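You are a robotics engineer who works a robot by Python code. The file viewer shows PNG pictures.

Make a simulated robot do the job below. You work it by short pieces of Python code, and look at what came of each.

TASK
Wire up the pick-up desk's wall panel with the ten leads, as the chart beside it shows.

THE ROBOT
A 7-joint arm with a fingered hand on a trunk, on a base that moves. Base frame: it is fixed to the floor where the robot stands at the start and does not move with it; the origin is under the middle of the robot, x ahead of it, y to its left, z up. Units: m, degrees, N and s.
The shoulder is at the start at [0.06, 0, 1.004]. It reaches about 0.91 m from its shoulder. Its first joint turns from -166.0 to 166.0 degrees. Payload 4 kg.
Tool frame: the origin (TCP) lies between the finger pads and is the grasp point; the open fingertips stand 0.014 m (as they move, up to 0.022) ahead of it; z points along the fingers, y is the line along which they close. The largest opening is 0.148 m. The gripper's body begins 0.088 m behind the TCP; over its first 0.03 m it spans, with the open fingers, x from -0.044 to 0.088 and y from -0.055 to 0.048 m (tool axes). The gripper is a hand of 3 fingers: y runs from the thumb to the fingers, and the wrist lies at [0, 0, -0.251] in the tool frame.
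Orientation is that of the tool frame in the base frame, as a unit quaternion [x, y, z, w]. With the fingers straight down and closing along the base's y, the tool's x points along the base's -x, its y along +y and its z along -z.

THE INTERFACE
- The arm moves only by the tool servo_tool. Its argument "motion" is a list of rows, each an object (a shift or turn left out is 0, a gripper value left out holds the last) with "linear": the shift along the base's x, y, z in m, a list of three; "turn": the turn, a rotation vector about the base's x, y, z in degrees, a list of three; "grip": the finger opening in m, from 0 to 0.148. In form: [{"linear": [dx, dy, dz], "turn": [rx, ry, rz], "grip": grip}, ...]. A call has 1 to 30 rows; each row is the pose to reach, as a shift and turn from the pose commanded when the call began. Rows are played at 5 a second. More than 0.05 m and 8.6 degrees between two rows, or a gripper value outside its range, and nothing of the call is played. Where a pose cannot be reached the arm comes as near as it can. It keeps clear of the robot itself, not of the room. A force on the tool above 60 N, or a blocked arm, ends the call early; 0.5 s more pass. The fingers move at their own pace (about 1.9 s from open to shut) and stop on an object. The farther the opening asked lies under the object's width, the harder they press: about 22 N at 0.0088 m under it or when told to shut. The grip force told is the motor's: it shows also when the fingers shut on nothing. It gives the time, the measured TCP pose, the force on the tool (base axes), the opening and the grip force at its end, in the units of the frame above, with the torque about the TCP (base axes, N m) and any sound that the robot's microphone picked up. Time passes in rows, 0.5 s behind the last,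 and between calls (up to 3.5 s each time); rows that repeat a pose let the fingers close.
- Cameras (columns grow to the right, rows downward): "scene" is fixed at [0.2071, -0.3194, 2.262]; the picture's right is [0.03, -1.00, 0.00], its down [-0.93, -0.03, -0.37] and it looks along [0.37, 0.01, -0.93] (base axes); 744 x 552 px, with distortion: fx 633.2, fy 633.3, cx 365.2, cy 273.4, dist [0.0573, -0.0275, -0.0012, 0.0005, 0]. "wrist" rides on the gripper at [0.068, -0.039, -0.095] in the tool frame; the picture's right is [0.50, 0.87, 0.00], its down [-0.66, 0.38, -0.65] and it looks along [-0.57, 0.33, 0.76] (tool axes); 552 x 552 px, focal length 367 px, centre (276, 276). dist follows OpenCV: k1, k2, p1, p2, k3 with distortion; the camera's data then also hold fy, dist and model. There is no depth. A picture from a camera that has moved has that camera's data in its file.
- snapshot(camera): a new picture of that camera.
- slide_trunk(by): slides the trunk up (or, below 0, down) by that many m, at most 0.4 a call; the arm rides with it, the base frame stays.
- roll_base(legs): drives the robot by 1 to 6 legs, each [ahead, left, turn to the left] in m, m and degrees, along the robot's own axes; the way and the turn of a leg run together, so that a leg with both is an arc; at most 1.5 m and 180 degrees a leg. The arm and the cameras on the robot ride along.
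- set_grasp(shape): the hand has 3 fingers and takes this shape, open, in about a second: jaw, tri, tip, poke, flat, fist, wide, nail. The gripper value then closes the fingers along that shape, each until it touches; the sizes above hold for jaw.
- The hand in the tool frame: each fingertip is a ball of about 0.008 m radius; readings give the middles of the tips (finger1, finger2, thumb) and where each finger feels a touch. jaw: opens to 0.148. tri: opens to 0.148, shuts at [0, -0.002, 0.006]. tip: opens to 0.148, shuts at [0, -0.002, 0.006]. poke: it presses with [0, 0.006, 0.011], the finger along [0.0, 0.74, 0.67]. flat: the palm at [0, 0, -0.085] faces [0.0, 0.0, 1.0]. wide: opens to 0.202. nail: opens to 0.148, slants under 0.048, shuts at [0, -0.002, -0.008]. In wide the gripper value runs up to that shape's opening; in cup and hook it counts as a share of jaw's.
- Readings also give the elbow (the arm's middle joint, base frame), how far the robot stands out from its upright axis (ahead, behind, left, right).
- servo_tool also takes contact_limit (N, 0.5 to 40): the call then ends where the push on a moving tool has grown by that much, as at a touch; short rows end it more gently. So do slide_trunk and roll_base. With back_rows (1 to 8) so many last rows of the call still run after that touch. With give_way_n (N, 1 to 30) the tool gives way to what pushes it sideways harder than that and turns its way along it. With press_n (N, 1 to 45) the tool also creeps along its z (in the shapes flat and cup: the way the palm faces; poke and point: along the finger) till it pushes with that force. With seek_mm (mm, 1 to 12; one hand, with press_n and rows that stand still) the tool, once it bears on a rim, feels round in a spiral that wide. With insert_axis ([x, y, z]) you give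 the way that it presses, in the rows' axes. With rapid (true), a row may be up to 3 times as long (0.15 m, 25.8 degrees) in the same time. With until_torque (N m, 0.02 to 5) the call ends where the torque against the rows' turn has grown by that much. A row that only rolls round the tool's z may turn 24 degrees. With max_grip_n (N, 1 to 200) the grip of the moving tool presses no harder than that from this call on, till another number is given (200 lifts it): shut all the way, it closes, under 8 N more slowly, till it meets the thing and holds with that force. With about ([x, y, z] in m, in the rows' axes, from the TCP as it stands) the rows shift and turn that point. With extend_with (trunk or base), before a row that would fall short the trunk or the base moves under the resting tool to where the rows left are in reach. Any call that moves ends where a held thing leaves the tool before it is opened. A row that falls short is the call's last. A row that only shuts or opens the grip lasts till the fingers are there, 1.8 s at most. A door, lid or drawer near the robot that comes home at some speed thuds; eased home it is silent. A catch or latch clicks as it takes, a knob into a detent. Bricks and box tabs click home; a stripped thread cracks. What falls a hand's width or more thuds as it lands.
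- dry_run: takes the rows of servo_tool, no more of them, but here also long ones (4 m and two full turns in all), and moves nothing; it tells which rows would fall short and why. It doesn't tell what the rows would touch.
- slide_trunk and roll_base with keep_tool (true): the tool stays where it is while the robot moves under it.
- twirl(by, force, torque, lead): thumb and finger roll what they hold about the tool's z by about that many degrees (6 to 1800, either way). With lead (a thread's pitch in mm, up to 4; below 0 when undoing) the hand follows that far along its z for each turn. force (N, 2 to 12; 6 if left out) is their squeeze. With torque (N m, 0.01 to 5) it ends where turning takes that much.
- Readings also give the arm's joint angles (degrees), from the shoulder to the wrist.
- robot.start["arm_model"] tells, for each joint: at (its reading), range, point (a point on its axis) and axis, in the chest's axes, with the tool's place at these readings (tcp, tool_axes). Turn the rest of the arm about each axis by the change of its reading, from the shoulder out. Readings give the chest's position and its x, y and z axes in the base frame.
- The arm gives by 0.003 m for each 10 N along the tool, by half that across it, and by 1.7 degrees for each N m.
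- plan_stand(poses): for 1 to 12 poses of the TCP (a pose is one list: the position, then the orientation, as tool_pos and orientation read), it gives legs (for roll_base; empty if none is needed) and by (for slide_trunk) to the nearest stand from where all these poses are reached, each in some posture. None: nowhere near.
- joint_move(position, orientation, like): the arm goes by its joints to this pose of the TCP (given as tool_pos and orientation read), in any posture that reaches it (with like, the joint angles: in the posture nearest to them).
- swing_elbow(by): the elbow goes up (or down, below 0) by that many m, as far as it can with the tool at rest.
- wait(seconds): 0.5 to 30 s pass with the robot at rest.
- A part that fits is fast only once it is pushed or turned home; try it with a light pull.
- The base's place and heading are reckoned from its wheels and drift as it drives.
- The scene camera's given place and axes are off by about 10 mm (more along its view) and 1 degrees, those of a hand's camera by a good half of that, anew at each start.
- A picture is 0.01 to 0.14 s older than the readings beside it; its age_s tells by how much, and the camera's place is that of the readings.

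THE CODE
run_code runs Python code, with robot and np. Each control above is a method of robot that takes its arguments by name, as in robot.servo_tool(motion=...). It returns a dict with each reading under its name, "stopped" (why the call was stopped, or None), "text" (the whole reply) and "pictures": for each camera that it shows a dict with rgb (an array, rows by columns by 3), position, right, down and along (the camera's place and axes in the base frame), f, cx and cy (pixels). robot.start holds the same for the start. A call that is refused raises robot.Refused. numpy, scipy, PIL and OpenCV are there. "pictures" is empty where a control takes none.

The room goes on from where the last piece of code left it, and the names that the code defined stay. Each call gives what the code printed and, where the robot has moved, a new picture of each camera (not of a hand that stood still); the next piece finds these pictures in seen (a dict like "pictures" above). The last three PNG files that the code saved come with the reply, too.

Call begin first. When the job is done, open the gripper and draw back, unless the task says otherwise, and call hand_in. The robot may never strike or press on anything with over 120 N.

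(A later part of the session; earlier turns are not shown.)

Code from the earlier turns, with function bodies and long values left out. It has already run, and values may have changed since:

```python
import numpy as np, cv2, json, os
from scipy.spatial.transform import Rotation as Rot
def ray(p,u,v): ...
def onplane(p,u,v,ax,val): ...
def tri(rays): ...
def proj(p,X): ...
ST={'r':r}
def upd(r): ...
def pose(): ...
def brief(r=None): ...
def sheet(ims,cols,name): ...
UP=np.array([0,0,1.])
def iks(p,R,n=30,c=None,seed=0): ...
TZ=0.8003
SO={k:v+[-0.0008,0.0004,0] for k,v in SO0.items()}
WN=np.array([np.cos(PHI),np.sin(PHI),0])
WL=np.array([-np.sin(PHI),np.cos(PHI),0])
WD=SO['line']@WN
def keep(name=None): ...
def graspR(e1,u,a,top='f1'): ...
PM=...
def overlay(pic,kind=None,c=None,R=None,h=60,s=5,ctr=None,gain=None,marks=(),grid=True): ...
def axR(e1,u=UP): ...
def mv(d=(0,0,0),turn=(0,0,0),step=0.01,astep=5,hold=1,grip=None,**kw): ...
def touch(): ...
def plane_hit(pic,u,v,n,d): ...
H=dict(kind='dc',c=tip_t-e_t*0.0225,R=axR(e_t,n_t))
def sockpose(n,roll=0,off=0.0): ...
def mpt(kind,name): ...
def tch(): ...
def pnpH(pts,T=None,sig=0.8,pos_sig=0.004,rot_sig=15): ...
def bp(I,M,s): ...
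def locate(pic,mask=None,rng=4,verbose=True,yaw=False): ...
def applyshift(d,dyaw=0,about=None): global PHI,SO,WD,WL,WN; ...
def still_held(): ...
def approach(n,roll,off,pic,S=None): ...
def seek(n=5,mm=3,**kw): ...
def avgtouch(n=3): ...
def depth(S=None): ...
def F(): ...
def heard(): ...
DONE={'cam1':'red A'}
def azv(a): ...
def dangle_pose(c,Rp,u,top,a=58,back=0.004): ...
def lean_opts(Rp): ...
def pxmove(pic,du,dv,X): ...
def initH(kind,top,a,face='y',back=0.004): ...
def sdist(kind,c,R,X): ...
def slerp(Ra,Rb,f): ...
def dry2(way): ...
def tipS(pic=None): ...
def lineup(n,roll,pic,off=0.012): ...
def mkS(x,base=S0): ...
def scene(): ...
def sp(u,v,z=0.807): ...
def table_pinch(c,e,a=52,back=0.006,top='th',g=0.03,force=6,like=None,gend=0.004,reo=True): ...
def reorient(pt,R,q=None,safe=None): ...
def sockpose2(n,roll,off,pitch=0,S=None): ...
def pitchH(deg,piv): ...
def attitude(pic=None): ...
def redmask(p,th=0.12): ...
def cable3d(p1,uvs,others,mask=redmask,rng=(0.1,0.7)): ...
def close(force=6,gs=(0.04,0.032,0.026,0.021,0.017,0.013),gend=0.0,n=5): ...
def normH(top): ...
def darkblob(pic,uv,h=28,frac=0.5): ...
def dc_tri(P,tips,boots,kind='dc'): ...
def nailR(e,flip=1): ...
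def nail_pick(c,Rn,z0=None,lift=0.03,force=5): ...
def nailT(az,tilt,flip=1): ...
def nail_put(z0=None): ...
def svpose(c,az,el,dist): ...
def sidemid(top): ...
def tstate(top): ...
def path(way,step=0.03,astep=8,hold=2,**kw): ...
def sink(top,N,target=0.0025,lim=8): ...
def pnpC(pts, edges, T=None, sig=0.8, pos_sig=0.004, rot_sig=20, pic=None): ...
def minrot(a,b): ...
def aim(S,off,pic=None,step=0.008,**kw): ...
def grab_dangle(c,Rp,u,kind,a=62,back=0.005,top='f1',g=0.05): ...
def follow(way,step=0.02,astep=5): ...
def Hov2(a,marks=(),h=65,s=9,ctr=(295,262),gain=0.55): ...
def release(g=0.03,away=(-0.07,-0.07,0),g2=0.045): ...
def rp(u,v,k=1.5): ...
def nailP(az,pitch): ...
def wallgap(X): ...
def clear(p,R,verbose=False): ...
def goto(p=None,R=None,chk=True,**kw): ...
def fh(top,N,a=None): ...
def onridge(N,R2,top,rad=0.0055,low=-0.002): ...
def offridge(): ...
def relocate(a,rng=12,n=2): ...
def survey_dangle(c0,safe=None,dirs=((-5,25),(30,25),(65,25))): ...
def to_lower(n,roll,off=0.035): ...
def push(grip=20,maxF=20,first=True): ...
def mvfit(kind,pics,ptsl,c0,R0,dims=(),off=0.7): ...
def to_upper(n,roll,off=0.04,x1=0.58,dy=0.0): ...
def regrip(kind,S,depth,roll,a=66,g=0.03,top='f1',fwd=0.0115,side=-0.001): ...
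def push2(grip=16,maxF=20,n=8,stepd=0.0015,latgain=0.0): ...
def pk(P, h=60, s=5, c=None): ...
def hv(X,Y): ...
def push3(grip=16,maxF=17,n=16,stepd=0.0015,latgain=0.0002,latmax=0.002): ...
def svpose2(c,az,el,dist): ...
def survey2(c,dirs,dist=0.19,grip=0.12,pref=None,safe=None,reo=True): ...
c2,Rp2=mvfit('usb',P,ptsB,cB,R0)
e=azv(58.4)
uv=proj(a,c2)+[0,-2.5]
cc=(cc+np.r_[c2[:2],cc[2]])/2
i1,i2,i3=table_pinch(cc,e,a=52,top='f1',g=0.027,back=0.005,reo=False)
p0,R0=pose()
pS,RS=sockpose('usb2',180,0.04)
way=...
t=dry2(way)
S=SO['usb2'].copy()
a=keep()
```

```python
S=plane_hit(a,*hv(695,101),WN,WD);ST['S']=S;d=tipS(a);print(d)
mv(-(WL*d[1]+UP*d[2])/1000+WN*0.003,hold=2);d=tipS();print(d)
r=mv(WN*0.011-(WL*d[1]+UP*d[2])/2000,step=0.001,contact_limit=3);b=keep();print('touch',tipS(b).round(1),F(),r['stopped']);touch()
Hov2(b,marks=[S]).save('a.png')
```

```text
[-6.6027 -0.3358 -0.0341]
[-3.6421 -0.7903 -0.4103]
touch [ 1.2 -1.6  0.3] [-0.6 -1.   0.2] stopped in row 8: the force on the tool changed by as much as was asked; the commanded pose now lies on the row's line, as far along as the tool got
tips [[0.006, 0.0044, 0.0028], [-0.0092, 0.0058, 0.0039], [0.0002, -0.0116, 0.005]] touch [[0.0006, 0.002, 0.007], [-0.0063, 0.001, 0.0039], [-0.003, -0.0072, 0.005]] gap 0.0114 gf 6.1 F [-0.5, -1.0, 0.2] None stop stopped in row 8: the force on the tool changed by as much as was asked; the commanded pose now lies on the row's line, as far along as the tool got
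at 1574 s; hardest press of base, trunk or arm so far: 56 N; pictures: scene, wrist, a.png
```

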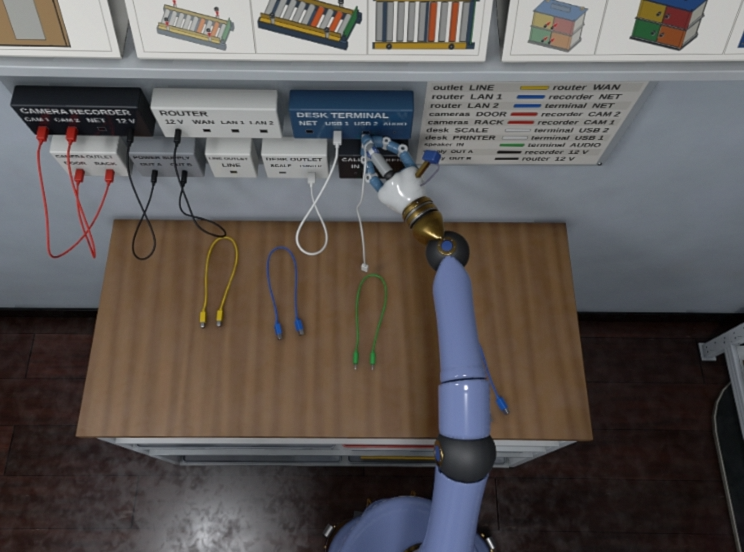

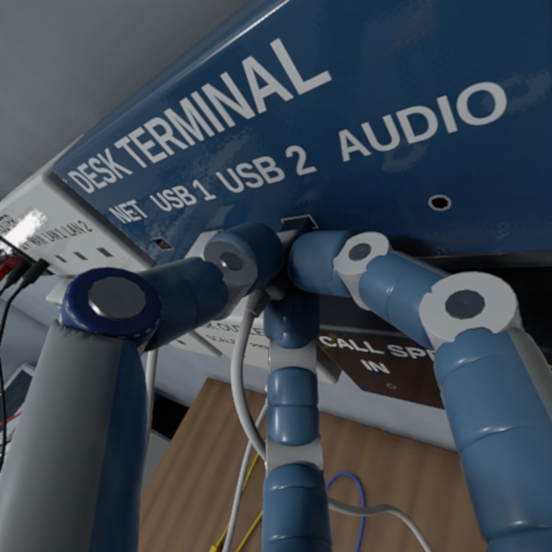

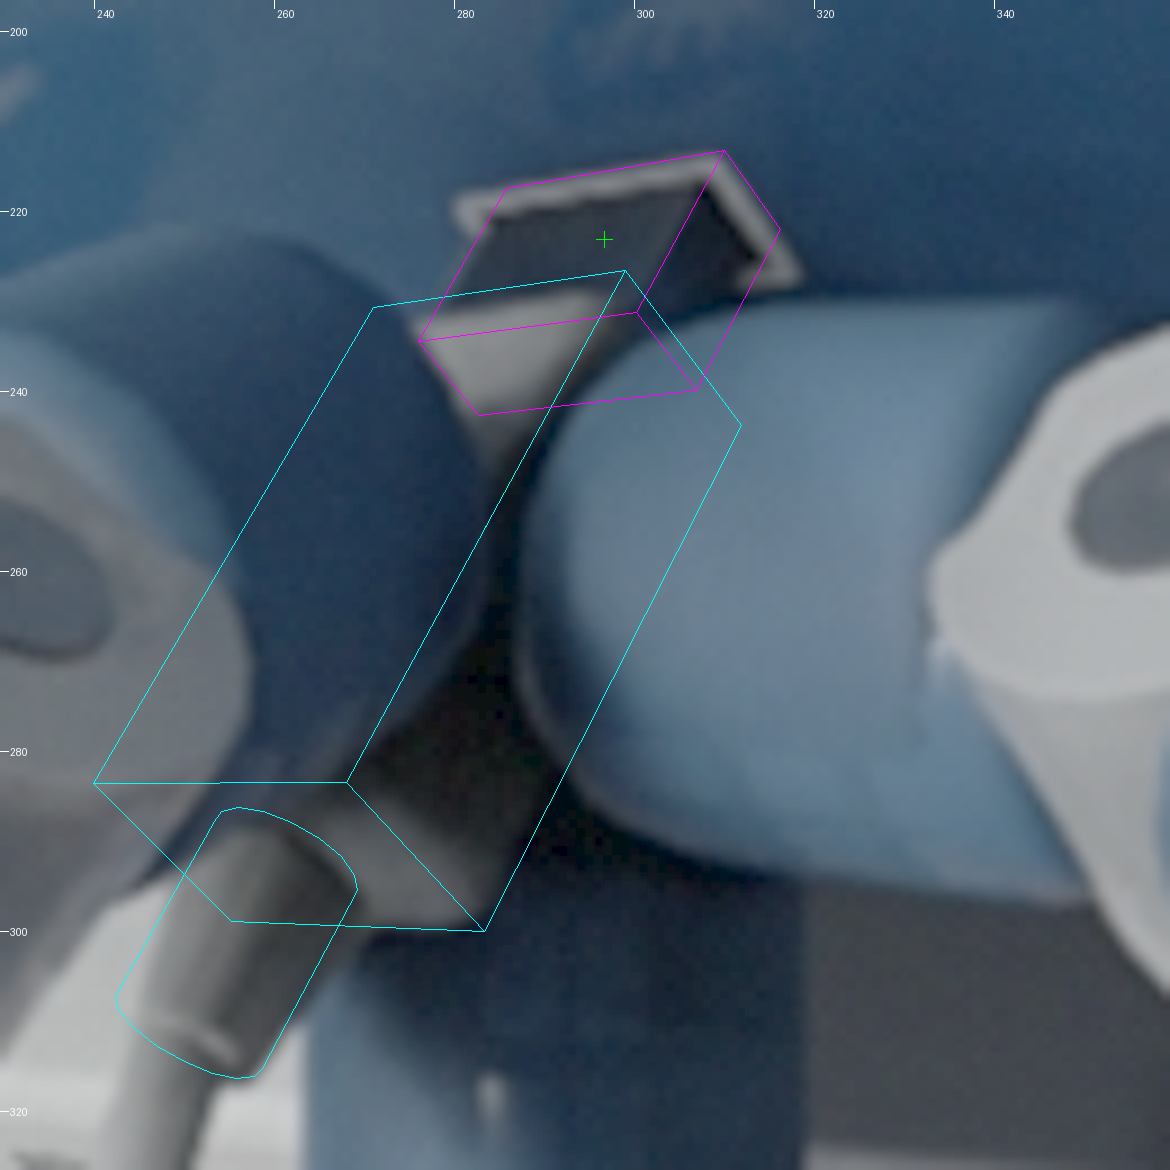

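```python
def push4(grip=10,maxF=10,dmax=None,n=12,stepd=0.0015,t0=(0,0),k=0.4):
    m=PM[H['kind']];Ln=m['Ln']*1000;dmax=dmax or Ln+4
    upd(robot.servo_tool(motion=[{'grip':0.0}],max_grip_n=grip));snapd=False
    d=tipS();print('start',d.round(1),F())
    for i in range(n):
        lat=np.clip(-(WL*(d[1]-t0[0])+UP*(d[2]-t0[1]))/1000*k,-0.0006,0.0006)
        r=mv(WN*stepd+lat,hold=1);h=heard()
        pic=keep();d=tipS(pic);f=F();print(i,d.round(1),f,r['gripper_force'],h,r['stopped'] or '',[(x*1000).round(1).tolist() for x in tch()])
        if h and 'snap' in h[0]: snapd=True;break
        if h: break
        if len(tch())<3: print('lost one');break
        if f[0]<-maxF or d[0]>dmax: break
    if snapd:
        mv(WN*0.001,hold=1);mv(-WN*0.003,step=0.002,hold=1);print('seated',tipS().round(1),F())
    return snapd,pic
ok,b=push4(grip=10,maxF=8.5,dmax=7,t0=(-0.8,0))
Hov2(b,marks=[S]).save('a.png')
```

```text
start [ 0.8 -1.5  0.4] [-1.3 -0.7 -0.3]
0 [ 2.8 -1.2  1.1] [-4.6 -1.7 -1.2] 10.3 []  [[0.2, 4.8, 10.0], [-7.0, 0.7, 4.2], [-2.6, -7.3, 4.8]]
1 [ 2.  -0.1  0.4] [-5.9 -2.7 -0.9] 10.2 []  [[0.1, 3.3, 8.9], [-6.6, 1.2, 4.2], [-1.0, -6.5, 5.5]]
2 [ 1.9 -0.2  0.7] [-6.  -1.   0.3] 9.4 []  [[0.1, 2.5, 7.7], [-6.8, 0.4, 4.5], [-2.0, -7.3, 5.1]]
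3 [ 4.1 -0.4  0.4] [-8.1 -2.4  0.2] 10.1 []  [[-0.2, 3.1, 8.6], [-7.2, 1.7, 3.4], [-2.2, -7.0, 5.2]]
4 [ 5.6 -1.8  0.9] [-10.6  -2.4  -0.3] 9.9 []  [[0.2, 2.6, 9.3], [-7.3, 0.8, 4.3], [-1.6, -6.9, 5.4]]
at 1578 s; hardest press of base, trunk or arm so far: 56 N; pictures: scene, wrist, a.png
```

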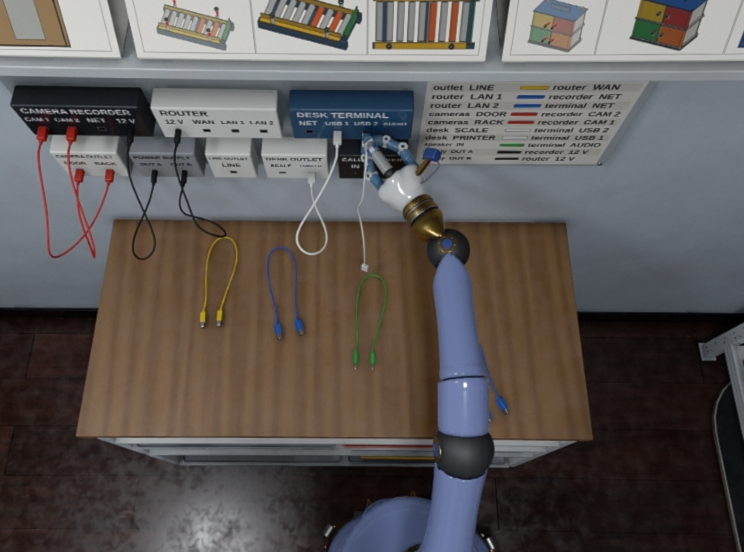

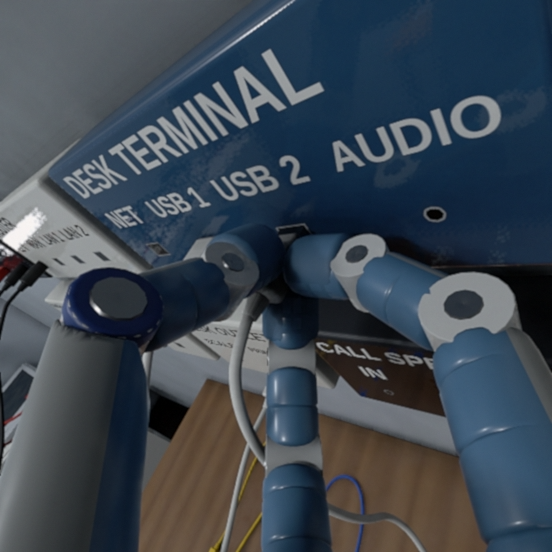

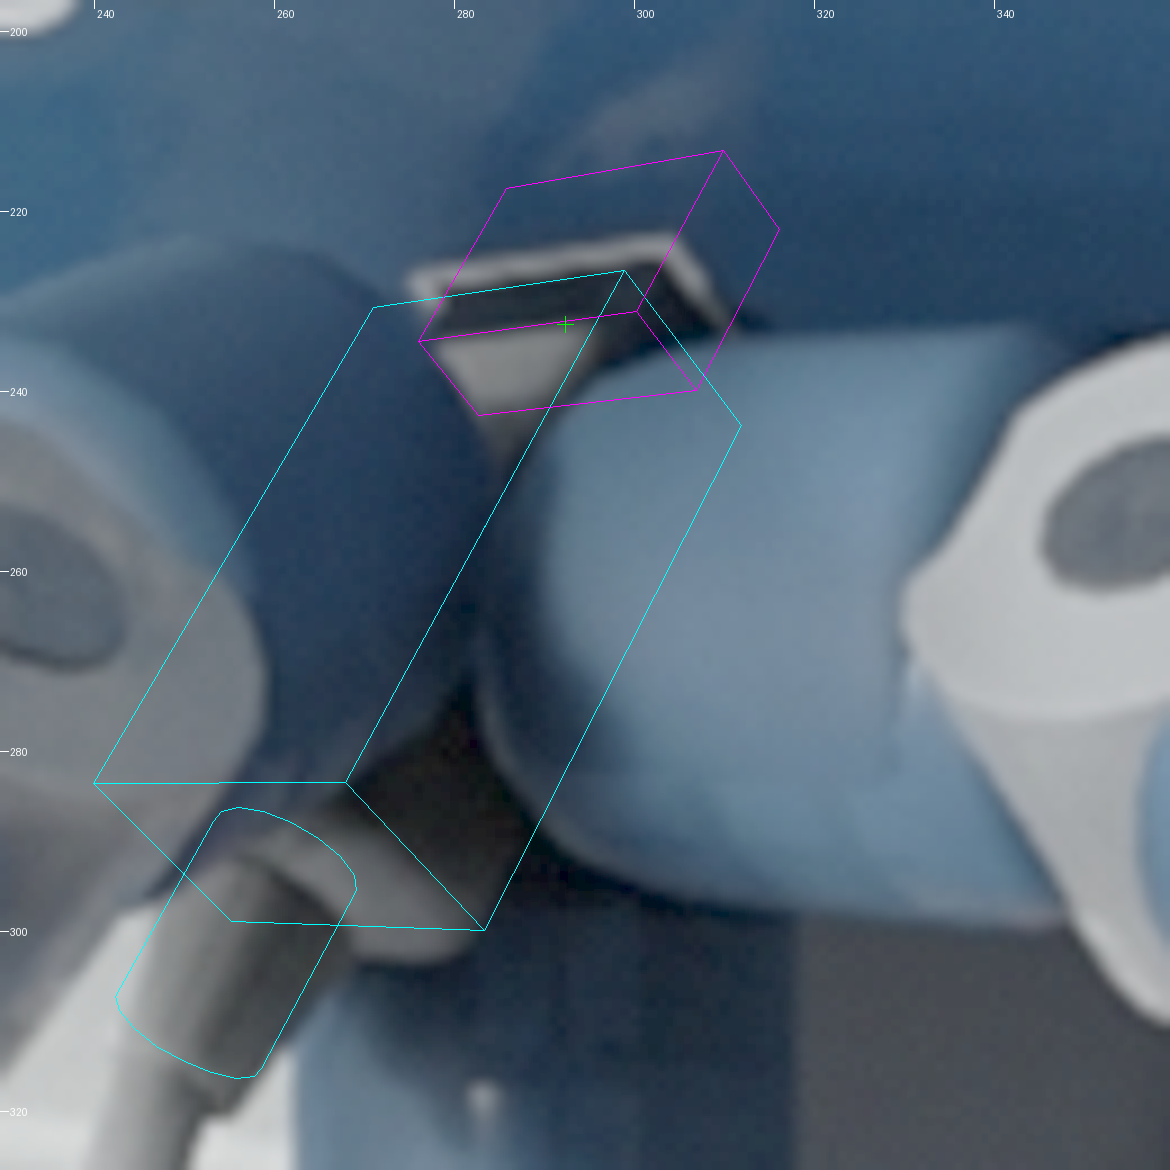

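```python
ok,b=push4(grip=11,maxF=14.5,dmax=11,t0=(-1.0,0.3),n=4)
Hov2(b,marks=[S]).save('a.png')
```

```text
start [ 5.7 -2.   0.8] [-11.1  -3.1  -0.4]
0 [ 6.5 -2.2  1. ] [-12.5  -3.   -0.1] 11.2 []  [[0.0, 3.4, 8.9], [-7.6, 1.3, 4.1], [-1.5, -6.7, 3.8]]
1 [10.  -1.8  0.1] [-8.7 -4.5  0.8] 10.8 ['heard: snap']  [[0.2, 3.2, 8.7], [-5.9, 2.1, 4.5], [-1.3, -6.0, 3.9]]
seated [ 9.1 -1.7  0.3] [-5.1 -3.1  0.2]
at 1581 s; hardest press of base, trunk or arm so far: 56 N; pictures: scene, wrist, a.png
```

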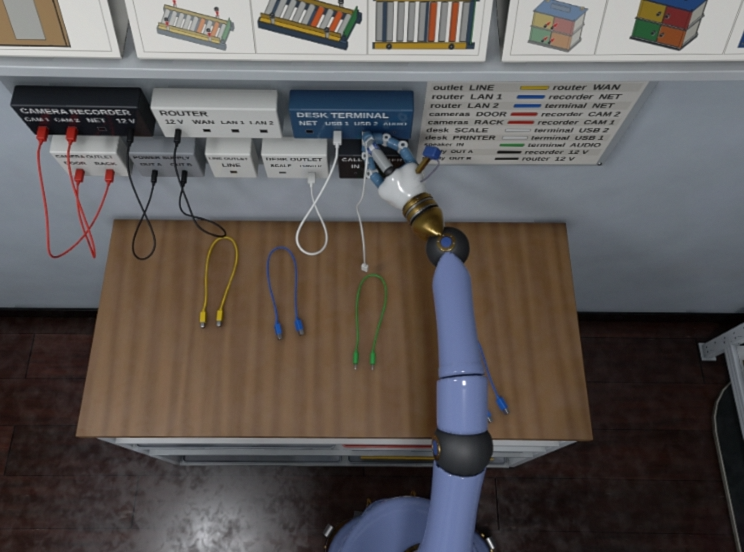

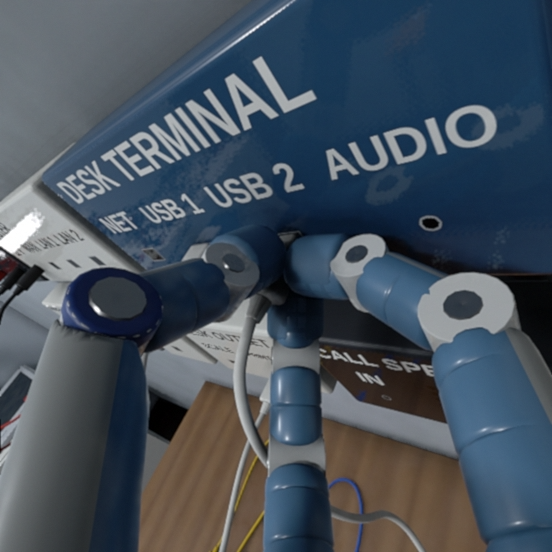

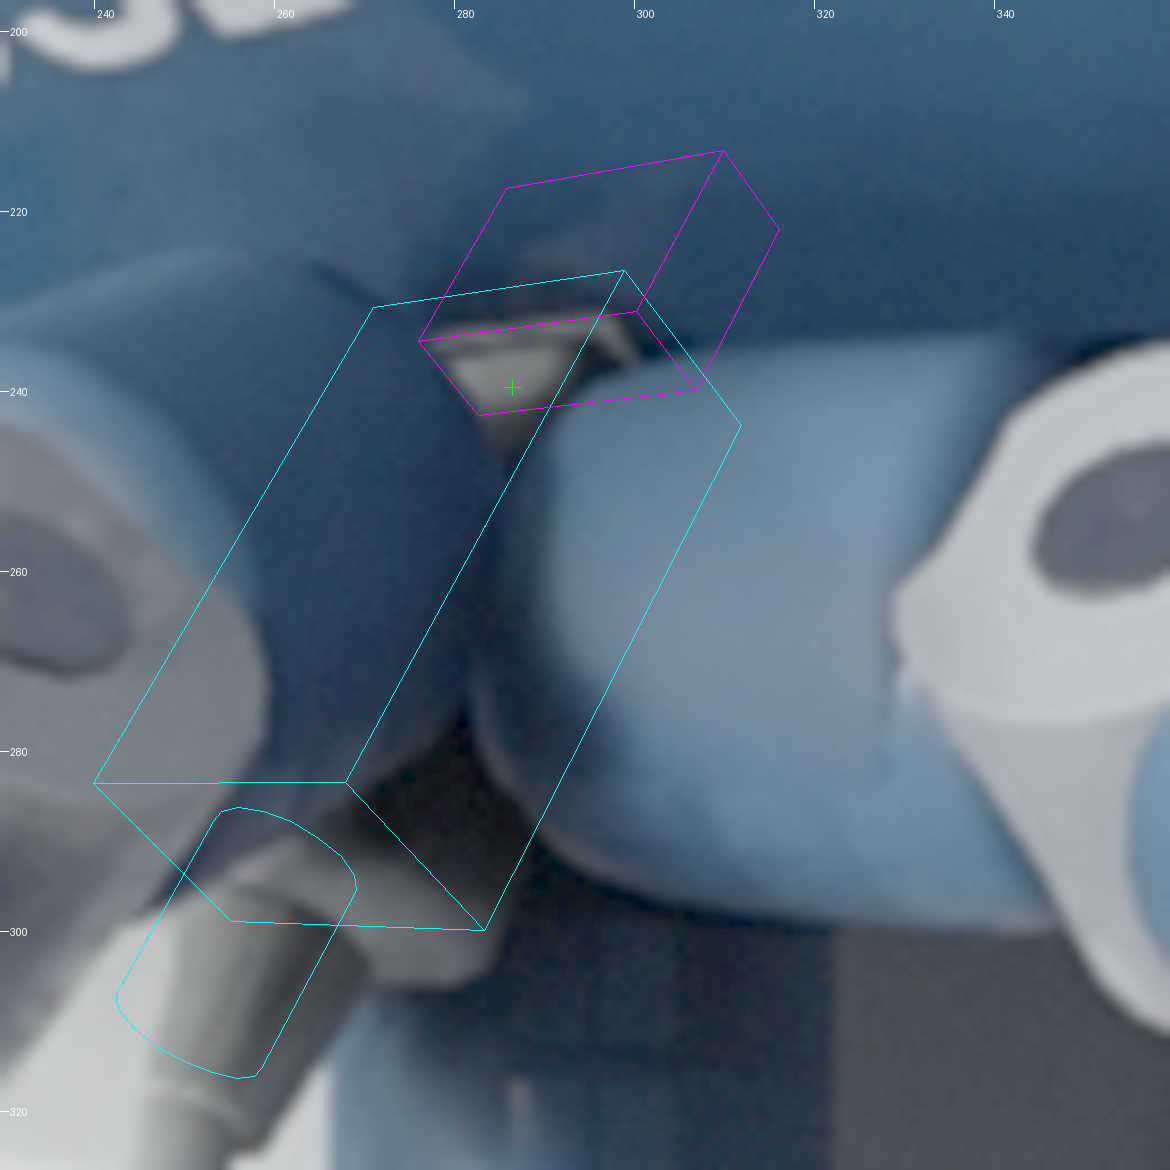

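```python
for i in range(4):
    r=mv(WN*0.0015-WL*0.0003,hold=1);b=keep();print(tipS(b).round(1),F(),heard(),[(x*1000).round(1).tolist() for x in tch()])
    if F()[0]<-12: break
Hov2(b,marks=[S]).save('a.png')
```

```text
[ 9.3 -1.8  0.3] [-7.1 -3.4 -0.8] [] [[0.8, 2.9, 8.3], [-6.3, 1.2, 3.9], [-1.6, -6.0, 4.0]]
[10.3 -1.9  0.4] [-8.8 -4.1  0. ] [] [[0.4, 2.2, 8.7], [-5.9, 1.9, 4.1], [-2.1, -6.6, 4.0]]
[10.7 -1.4  0.6] [-10.1  -3.    0. ] [] [[0.1, 2.4, 8.6], [-6.6, 1.7, 3.3], [-1.6, -5.6, 4.3]]
[12.3 -1.2  0.8] [-12.6  -3.8  -0.4] [] [[-1.1, 2.1, 7.8], [-6.2, 1.9, 3.3], [-2.2, -6.1, 4.2]]
at 1583 s; hardest press of base, trunk or arm so far: 56 N; pictures: scene, wrist, a.png
```

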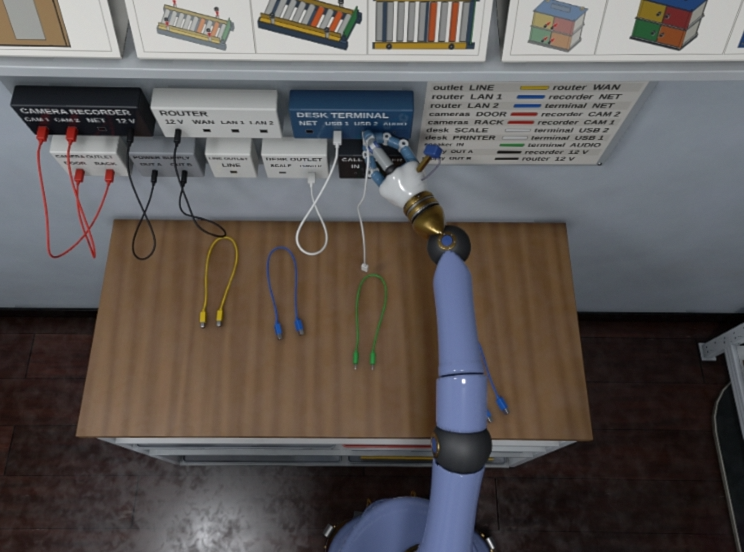

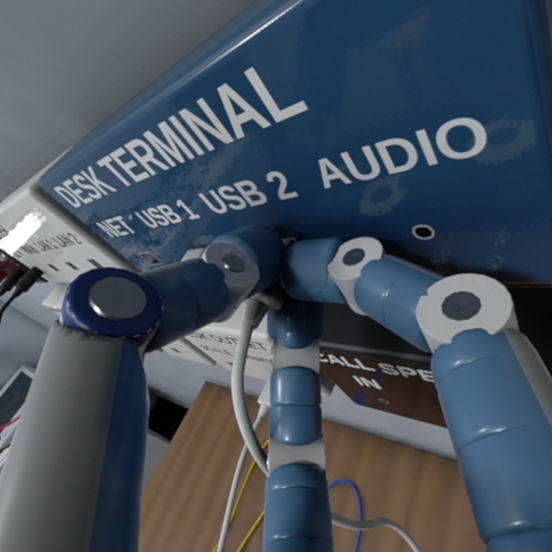

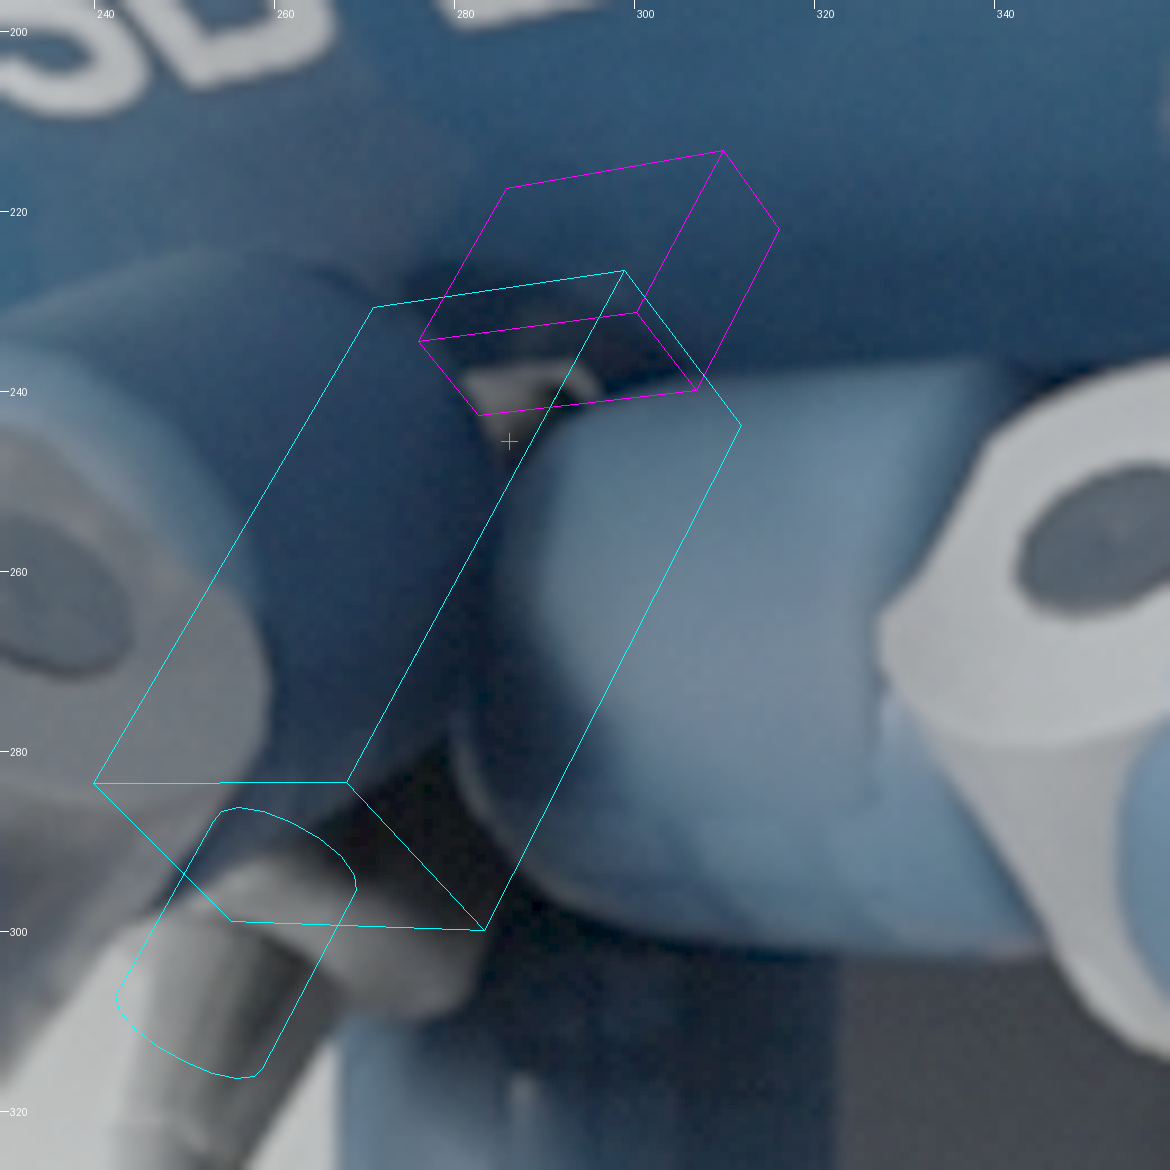

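```python
mv(-WN*0.005-WL*0.001,step=0.0025,hold=1);print(F())
j,k=release(g=0.024,away=(-0.03,-0.04,0),g2=0.05)
Rs=Rot.from_rotvec(WN*np.pi)*axR(WN,UP)
sheet([overlay(x,'usb',SO[n]-WN*0.0125,Rs,h=60,s=5) for x,n in ((j,'usb2'),(k,'usb2'),(k,'usb1'))],3,'a.png')
```

```text
[-0.9 -1.1  2. ]
open [-3.8  0.2  1.7] [[0.0218, 0.0113, 0.0117], None, None]
withdrawn None []
at 1590 s; hardest press of base, trunk or arm so far: 56 N; pictures: scene, wrist, a.png
```

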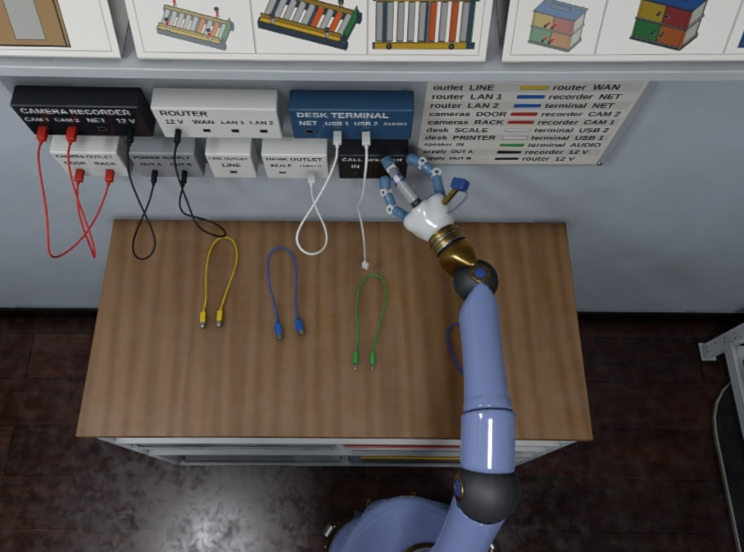

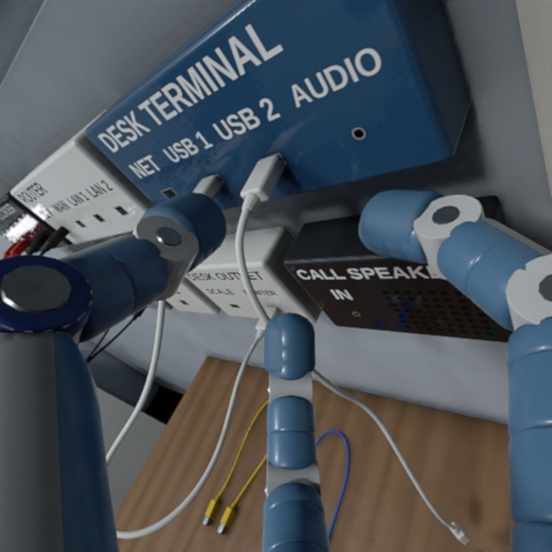

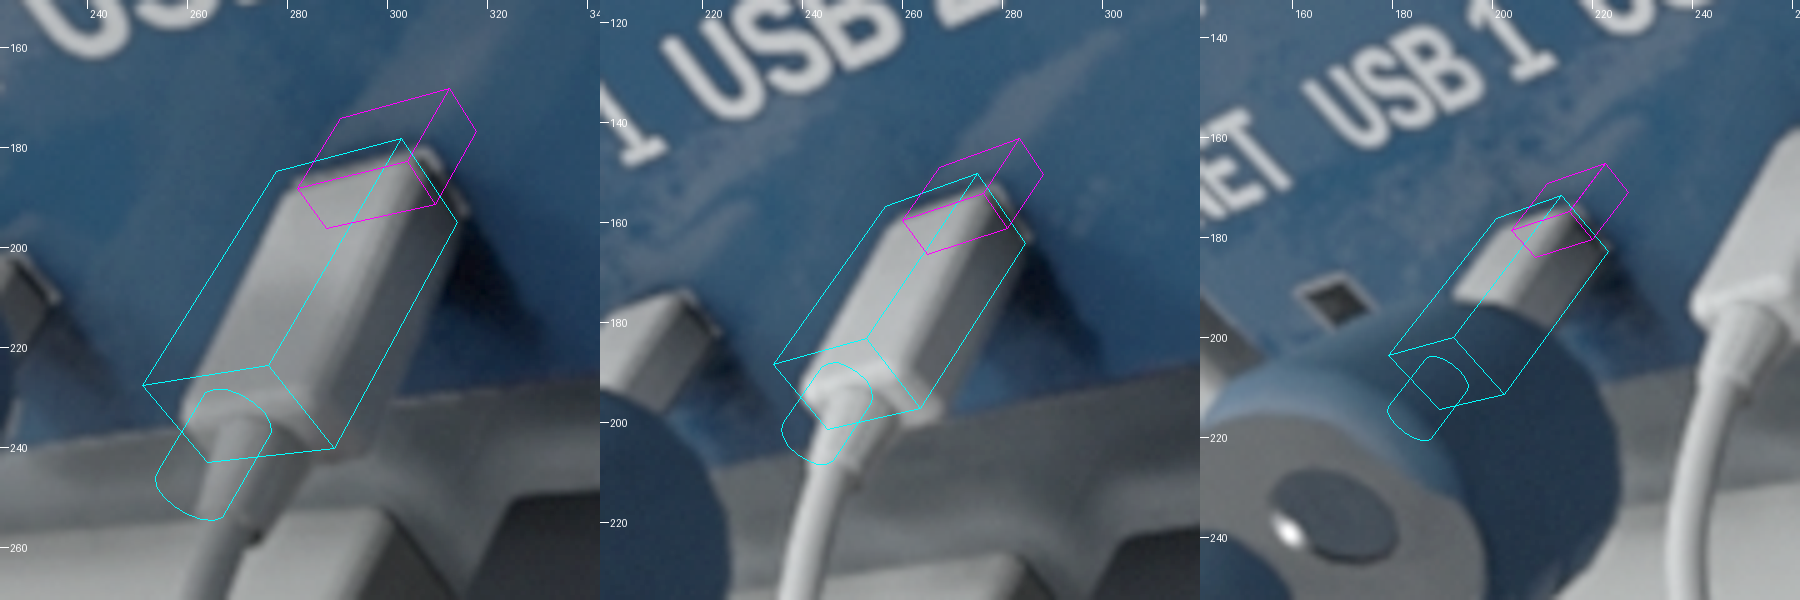

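```python
DONE['usb2']='w1'
c0,err=tri([ray(k,460,535),ray(scene(),365,265)]);print(c0,err)
p,R=pose();goto([0.70,-0.42,1.22],R);goto([0.60,-0.52,1.08],R);brief()
r=upd(robot.roll_base(legs=[[-0.001,0.30,0]]));print(r['robot x, y, heading'],r['stopped']);brief()
for top in ('f1','th'):
    initH('usb',top,66);pS,RS=sockpose('scale',0,0);L=iks(pS,RS);print(top,pS,len(L),[l[1].round(0).tolist() for l in L[:6]])
    Rg=graspR(-UP,azv(208),60,top);L=iks(c0+[0,0,0.02],Rg);print([l[1].round(0).tolist() for l in L[:6]])
```

```text
[ 0.8011 -0.2544  0.8289] [0.0010481207844954244, 0.001048120784495371]
stop None pos [0.6016, -0.5196, 1.0782] q [0.689, -0.165, 0.457, -0.538] F [-0.4, 0.7, -0.2] gap 0.0494 gf 0.2 J [49.5, 10.9, 10.7, 125.8, 100.7, 77.1, 15.2]
[0.0495, -0.1525, 2.0] None
stop None pos [0.5893, -0.2174, 1.0794] q [0.69, -0.164, 0.455, -0.538] F [-0.3, -0.9, -0.6] gap 0.0494 gf 0.1 J [49.5, 10.8, 10.7, 125.7, 100.6, 77.1, 15.4]
f1 [ 0.847  -0.0763  1.1355] 28 [[-30.0, 34.0, -22.0, 81.0, 67.0, -35.0, -78.0], [-54.0, 51.0, -68.0, 81.0, 78.0, -12.0, -60.0], [-13.0, 33.0, 4.0, 81.0, 61.0, -44.0, -85.0], [-38.0, 37.0, -35.0, 81.0, 70.0, -30.0, -75.0], [-57.0, 59.0, -81.0, 81.0, 69.0, -3.0, -41.0], [12.0, 39.0, 44.0, 81.0, 50.0, -57.0, -97.0]]
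[[47.0, 75.0, 82.0, 60.0, 115.0, -62.0, 44.0], [-9.0, 65.0, -63.0, 60.0, -96.0, -72.0, -15.0], [45.0, 69.0, 70.0, 60.0, 128.0, -57.0, 40.0], [8.0, 53.0, -19.0, 60.0, -135.0, -54.0, -6.0], [46.0, 89.0, 107.0, 60.0, -91.0, 76.0, -133.0], [43.0, 65.0, 62.0, 60.0, -42.0, 53.0, -144.0]]
th [ 0.847  -0.0763  1.1355] 26 [[-4.0, 33.0, 17.0, 81.0, 58.0, -48.0, 31.0], [-13.0, 33.0, 4.0, 81.0, 61.0, -44.0, 35.0], [-23.0, 33.0, -12.0, 81.0, 65.0, -39.0, 39.0], [-18.0, 33.0, -3.0, 81.0, 63.0, -42.0, 37.0], [3.0, 35.0, 29.0, 81.0, 54.0, -52.0, 28.0], [4.0, 36.0, 30.0, 81.0, 54.0, -53.0, 27.0]]
[[17.0, 51.0, -0.0, 60.0, 27.0, 50.0, -58.0], [26.0, 52.0, 17.0, 60.0, 9.0, 47.0, -49.0], [11.0, 52.0, -14.0, 60.0, 40.0, 53.0, -64.0], [38.0, 59.0, 46.0, 60.0, -24.0, 49.0, -32.0], [16.0, 51.0, -3.0, 60.0, 29.0, 50.0, -59.0], [29.0, 53.0, 24.0, 60.0, 2.0, 47.0, -45.0]]
at 1595 s; hardest press of base, trunk or arm so far: 56 N; pictures: scene, wrist
```

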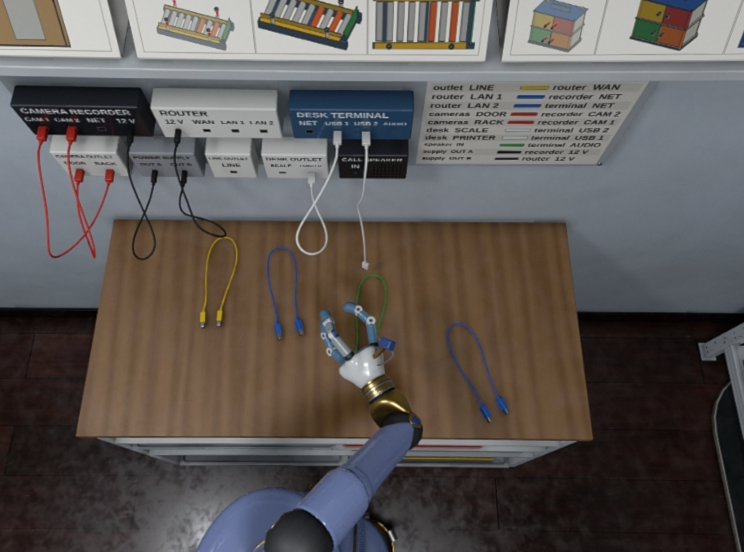

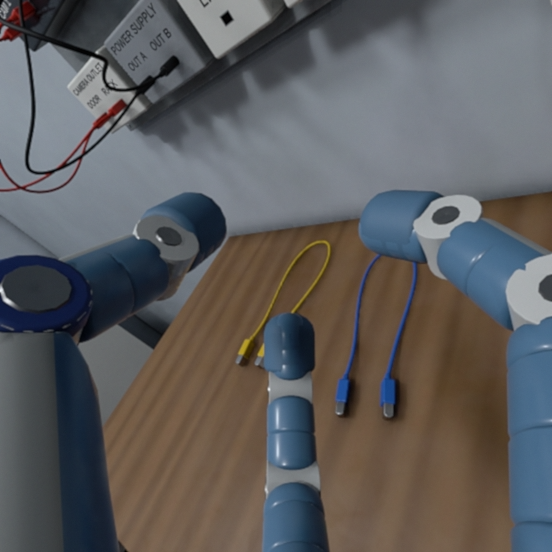

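```python
c0=np.array([0.801,-0.257,0.85])
P=survey_dangle(c0,safe=[0.58,-0.27,1.02],dirs=((-15,26),(15,26),(45,24)))
```

```text
J [7.8, 4.5, -8.4, 100.5, 0.5, 52.1, -60.0] 
stop None pos [0.7253, -0.3219, 0.8961] q [-0.125, 0.968, 0.132, 0.173] F [-0.1, 0.7, -1.2] gap 0.0991 gf 0.1 J [36.3, 48.0, 20.7, 58.1, 8.4, 65.7, -129.2]
at 1605 s; hardest press of base, trunk or arm so far: 56 N; pictures: scene, wrist, a.png
```

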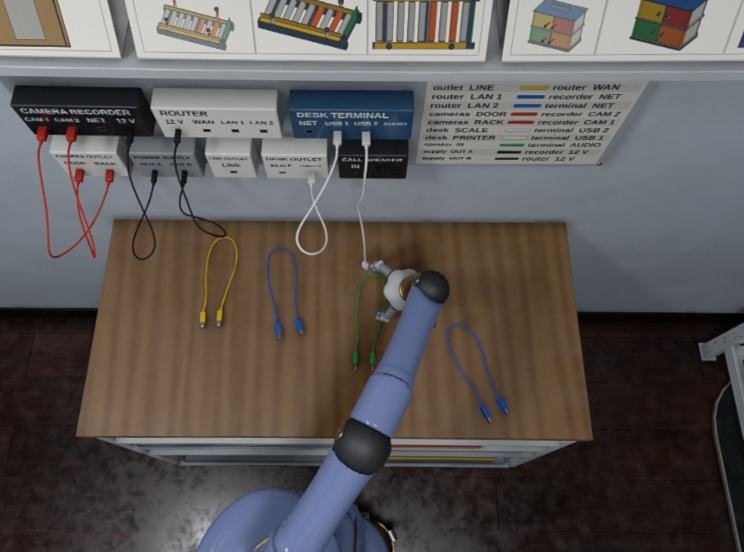

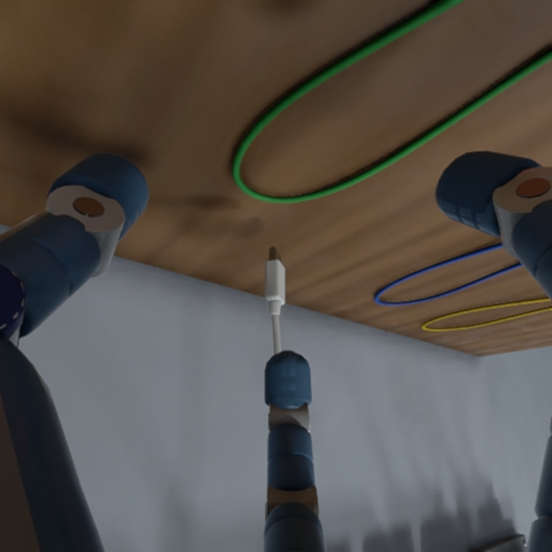

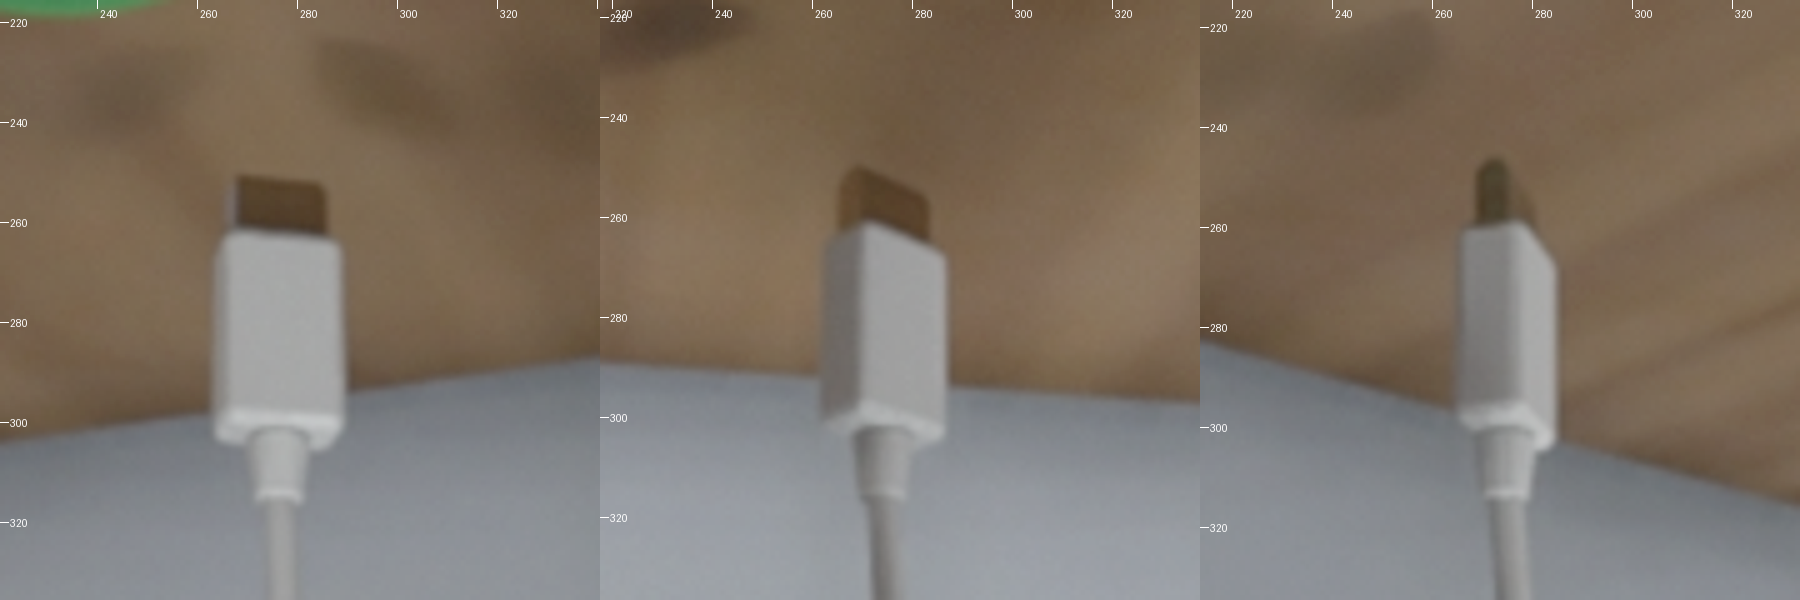

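```python
f=pk(P,c=c0)
pts=[{'f++':f(0,230,231),'f-+':f(0,343,240),'r++':f(0,228,412),'r-+':f(0,345,420),'r+-':f(0,215,438),'boot':f(0,279,497)},
{'f++':f(1,867,221),'f+-':f(1,824,243),'f-+':f(1,946,257),'r++':f(1,865,404),'r+-':f(1,823,425),'r-+':f(1,945,432),'boot':f(1,882,495)},
{'f++':f(2,1520,222),'f+-':f(2,1462,228),'f-+':f(2,1556,266),'r++':f(2,1520,405),'r+-':f(2,1460,413),'r-+':f(2,1556,443),'boot':f(2,1507,495)}]
u=azv(245);R0=Rot.from_matrix(np.array([-UP,u,np.cross(-UP,u)]).T)
c,Rp=mvfit('usb',P,pts,c0,R0)
u=Rp.apply([0,1,0]);print(np.degrees(np.arctan2(u[1],u[0])))
for top in ('f1','th'):
  for uu,aa in ((u,60),(azv(225),62)):
    pg,Rg=dangle_pose(c,Rp,uu,top,a=aa);L=iks(pg,Rg);print(top,len(L),round(clear(pg,Rg),3),[l[1].round(0).tolist() for l in L if abs(l[1][2])<45 and abs(l[1][4])<90][:3])
```

```text
c [ 0.7981 -0.2594  0.8561] e [ 0.012  0.015 -1.   ] az 50.4 y [-0.447 -0.894 -0.019] rms 0.61 max 1.5 {}
-116.53729683802788
f1 0 0.088 []
f1 21 0.094 [[12.0, 60.0, -24.0, 43.0, 49.0, 72.0, 162.0], [12.0, 59.0, -21.0, 43.0, 47.0, 71.0, 163.0], [21.0, 58.0, 4.0, 43.0, 24.0, 67.0, 170.0]]
th 0 0.087 []
th 25 0.09 [[29.0, 60.0, 24.0, 43.0, 5.0, 65.0, -63.0], [13.0, 59.0, -18.0, 43.0, 45.0, 71.0, -77.0], [12.0, 60.0, -23.0, 43.0, 49.0, 72.0, -78.0]]
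at 1605 s; hardest press of base, trunk or arm so far: 56 N; pictures: none, as the robot has not moved
```

```python
r=upd(robot.roll_base(legs=[[0.008,-0.08,0]]));print(r['robot x, y, heading'],r['stopped'])
top='th'
pg,Rg=dangle_pose(c,Rp,u,top,a=60,back=0.005);L=iks(pg,Rg);print(top,len(L),round(clear(pg,Rg),3),[l[1].round(0).tolist() for l in L if abs(l[1][2])<45 and abs(l[1][4])<90][:3])
initH('usb',top,66);pS,RS=sockpose('scale',0,0);L=iks(pS,RS);print(top,pS,len(L),[l[1].round(0).tolist() for l in L[:4]])
print(dry2([(pg+u*0.08+[0,0,0.02],Rg),(pg,Rg)]))
```

```text
[0.0598, -0.2321, 2.0] None
th 25 0.088 [[25.0, 61.0, 28.0, 43.0, 5.0, 70.0, -76.0], [27.0, 62.0, 34.0, 43.0, 0.0, 70.0, -74.0], [22.0, 60.0, 19.0, 43.0, 14.0, 71.0, -79.0]]
th [ 0.847  -0.0763  1.1355] 23 [[-37.0, 37.0, -22.0, 75.0, 79.0, -41.0, 32.0], [-15.0, 36.0, 14.0, 75.0, 65.0, -54.0, 26.0], [-8.0, 38.0, 27.0, 75.0, 60.0, -58.0, 23.0], [-4.0, 39.0, 32.0, 75.0, 58.0, -60.0, 22.0]]
every row is in reach
at 1606 s; hardest press of base, trunk or arm so far: 56 N; pictures: scene, wrist
```

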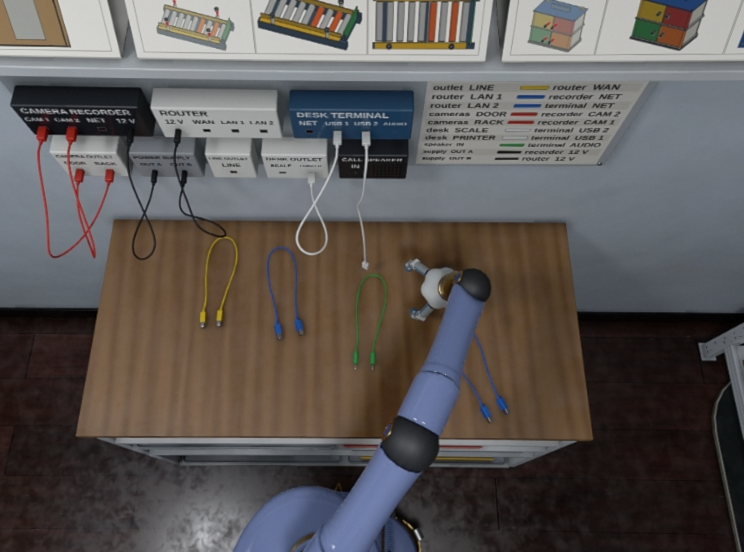

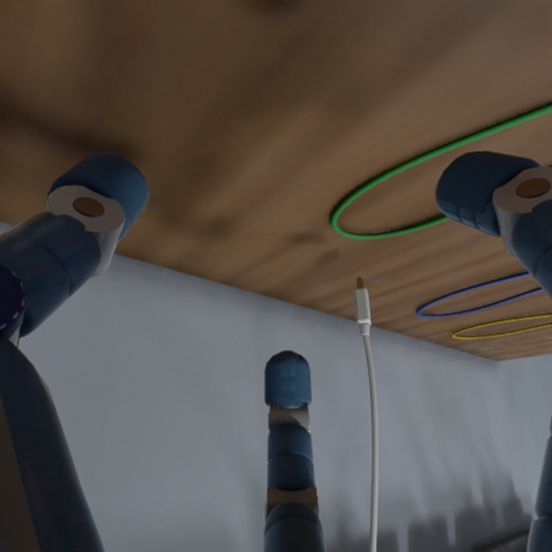

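```python
a=grab_dangle(c,Rp,u,'usb',a=60,top='th')
Hov2(a).save('a.png')
```

```text
every row is in reach
stop None pos [0.7973, -0.2614, 0.8659] q [0.221, 0.937, 0.262, 0.063] F [0.7, -0.3, -0.5] gap 0.0501 gf 0.1 J [20.8, 60.2, 15.9, 41.4, 17.2, 71.5, -79.4]
at 1611 s; hardest press of base, trunk or arm so far: 56 N; pictures: scene, wrist, a.png
```

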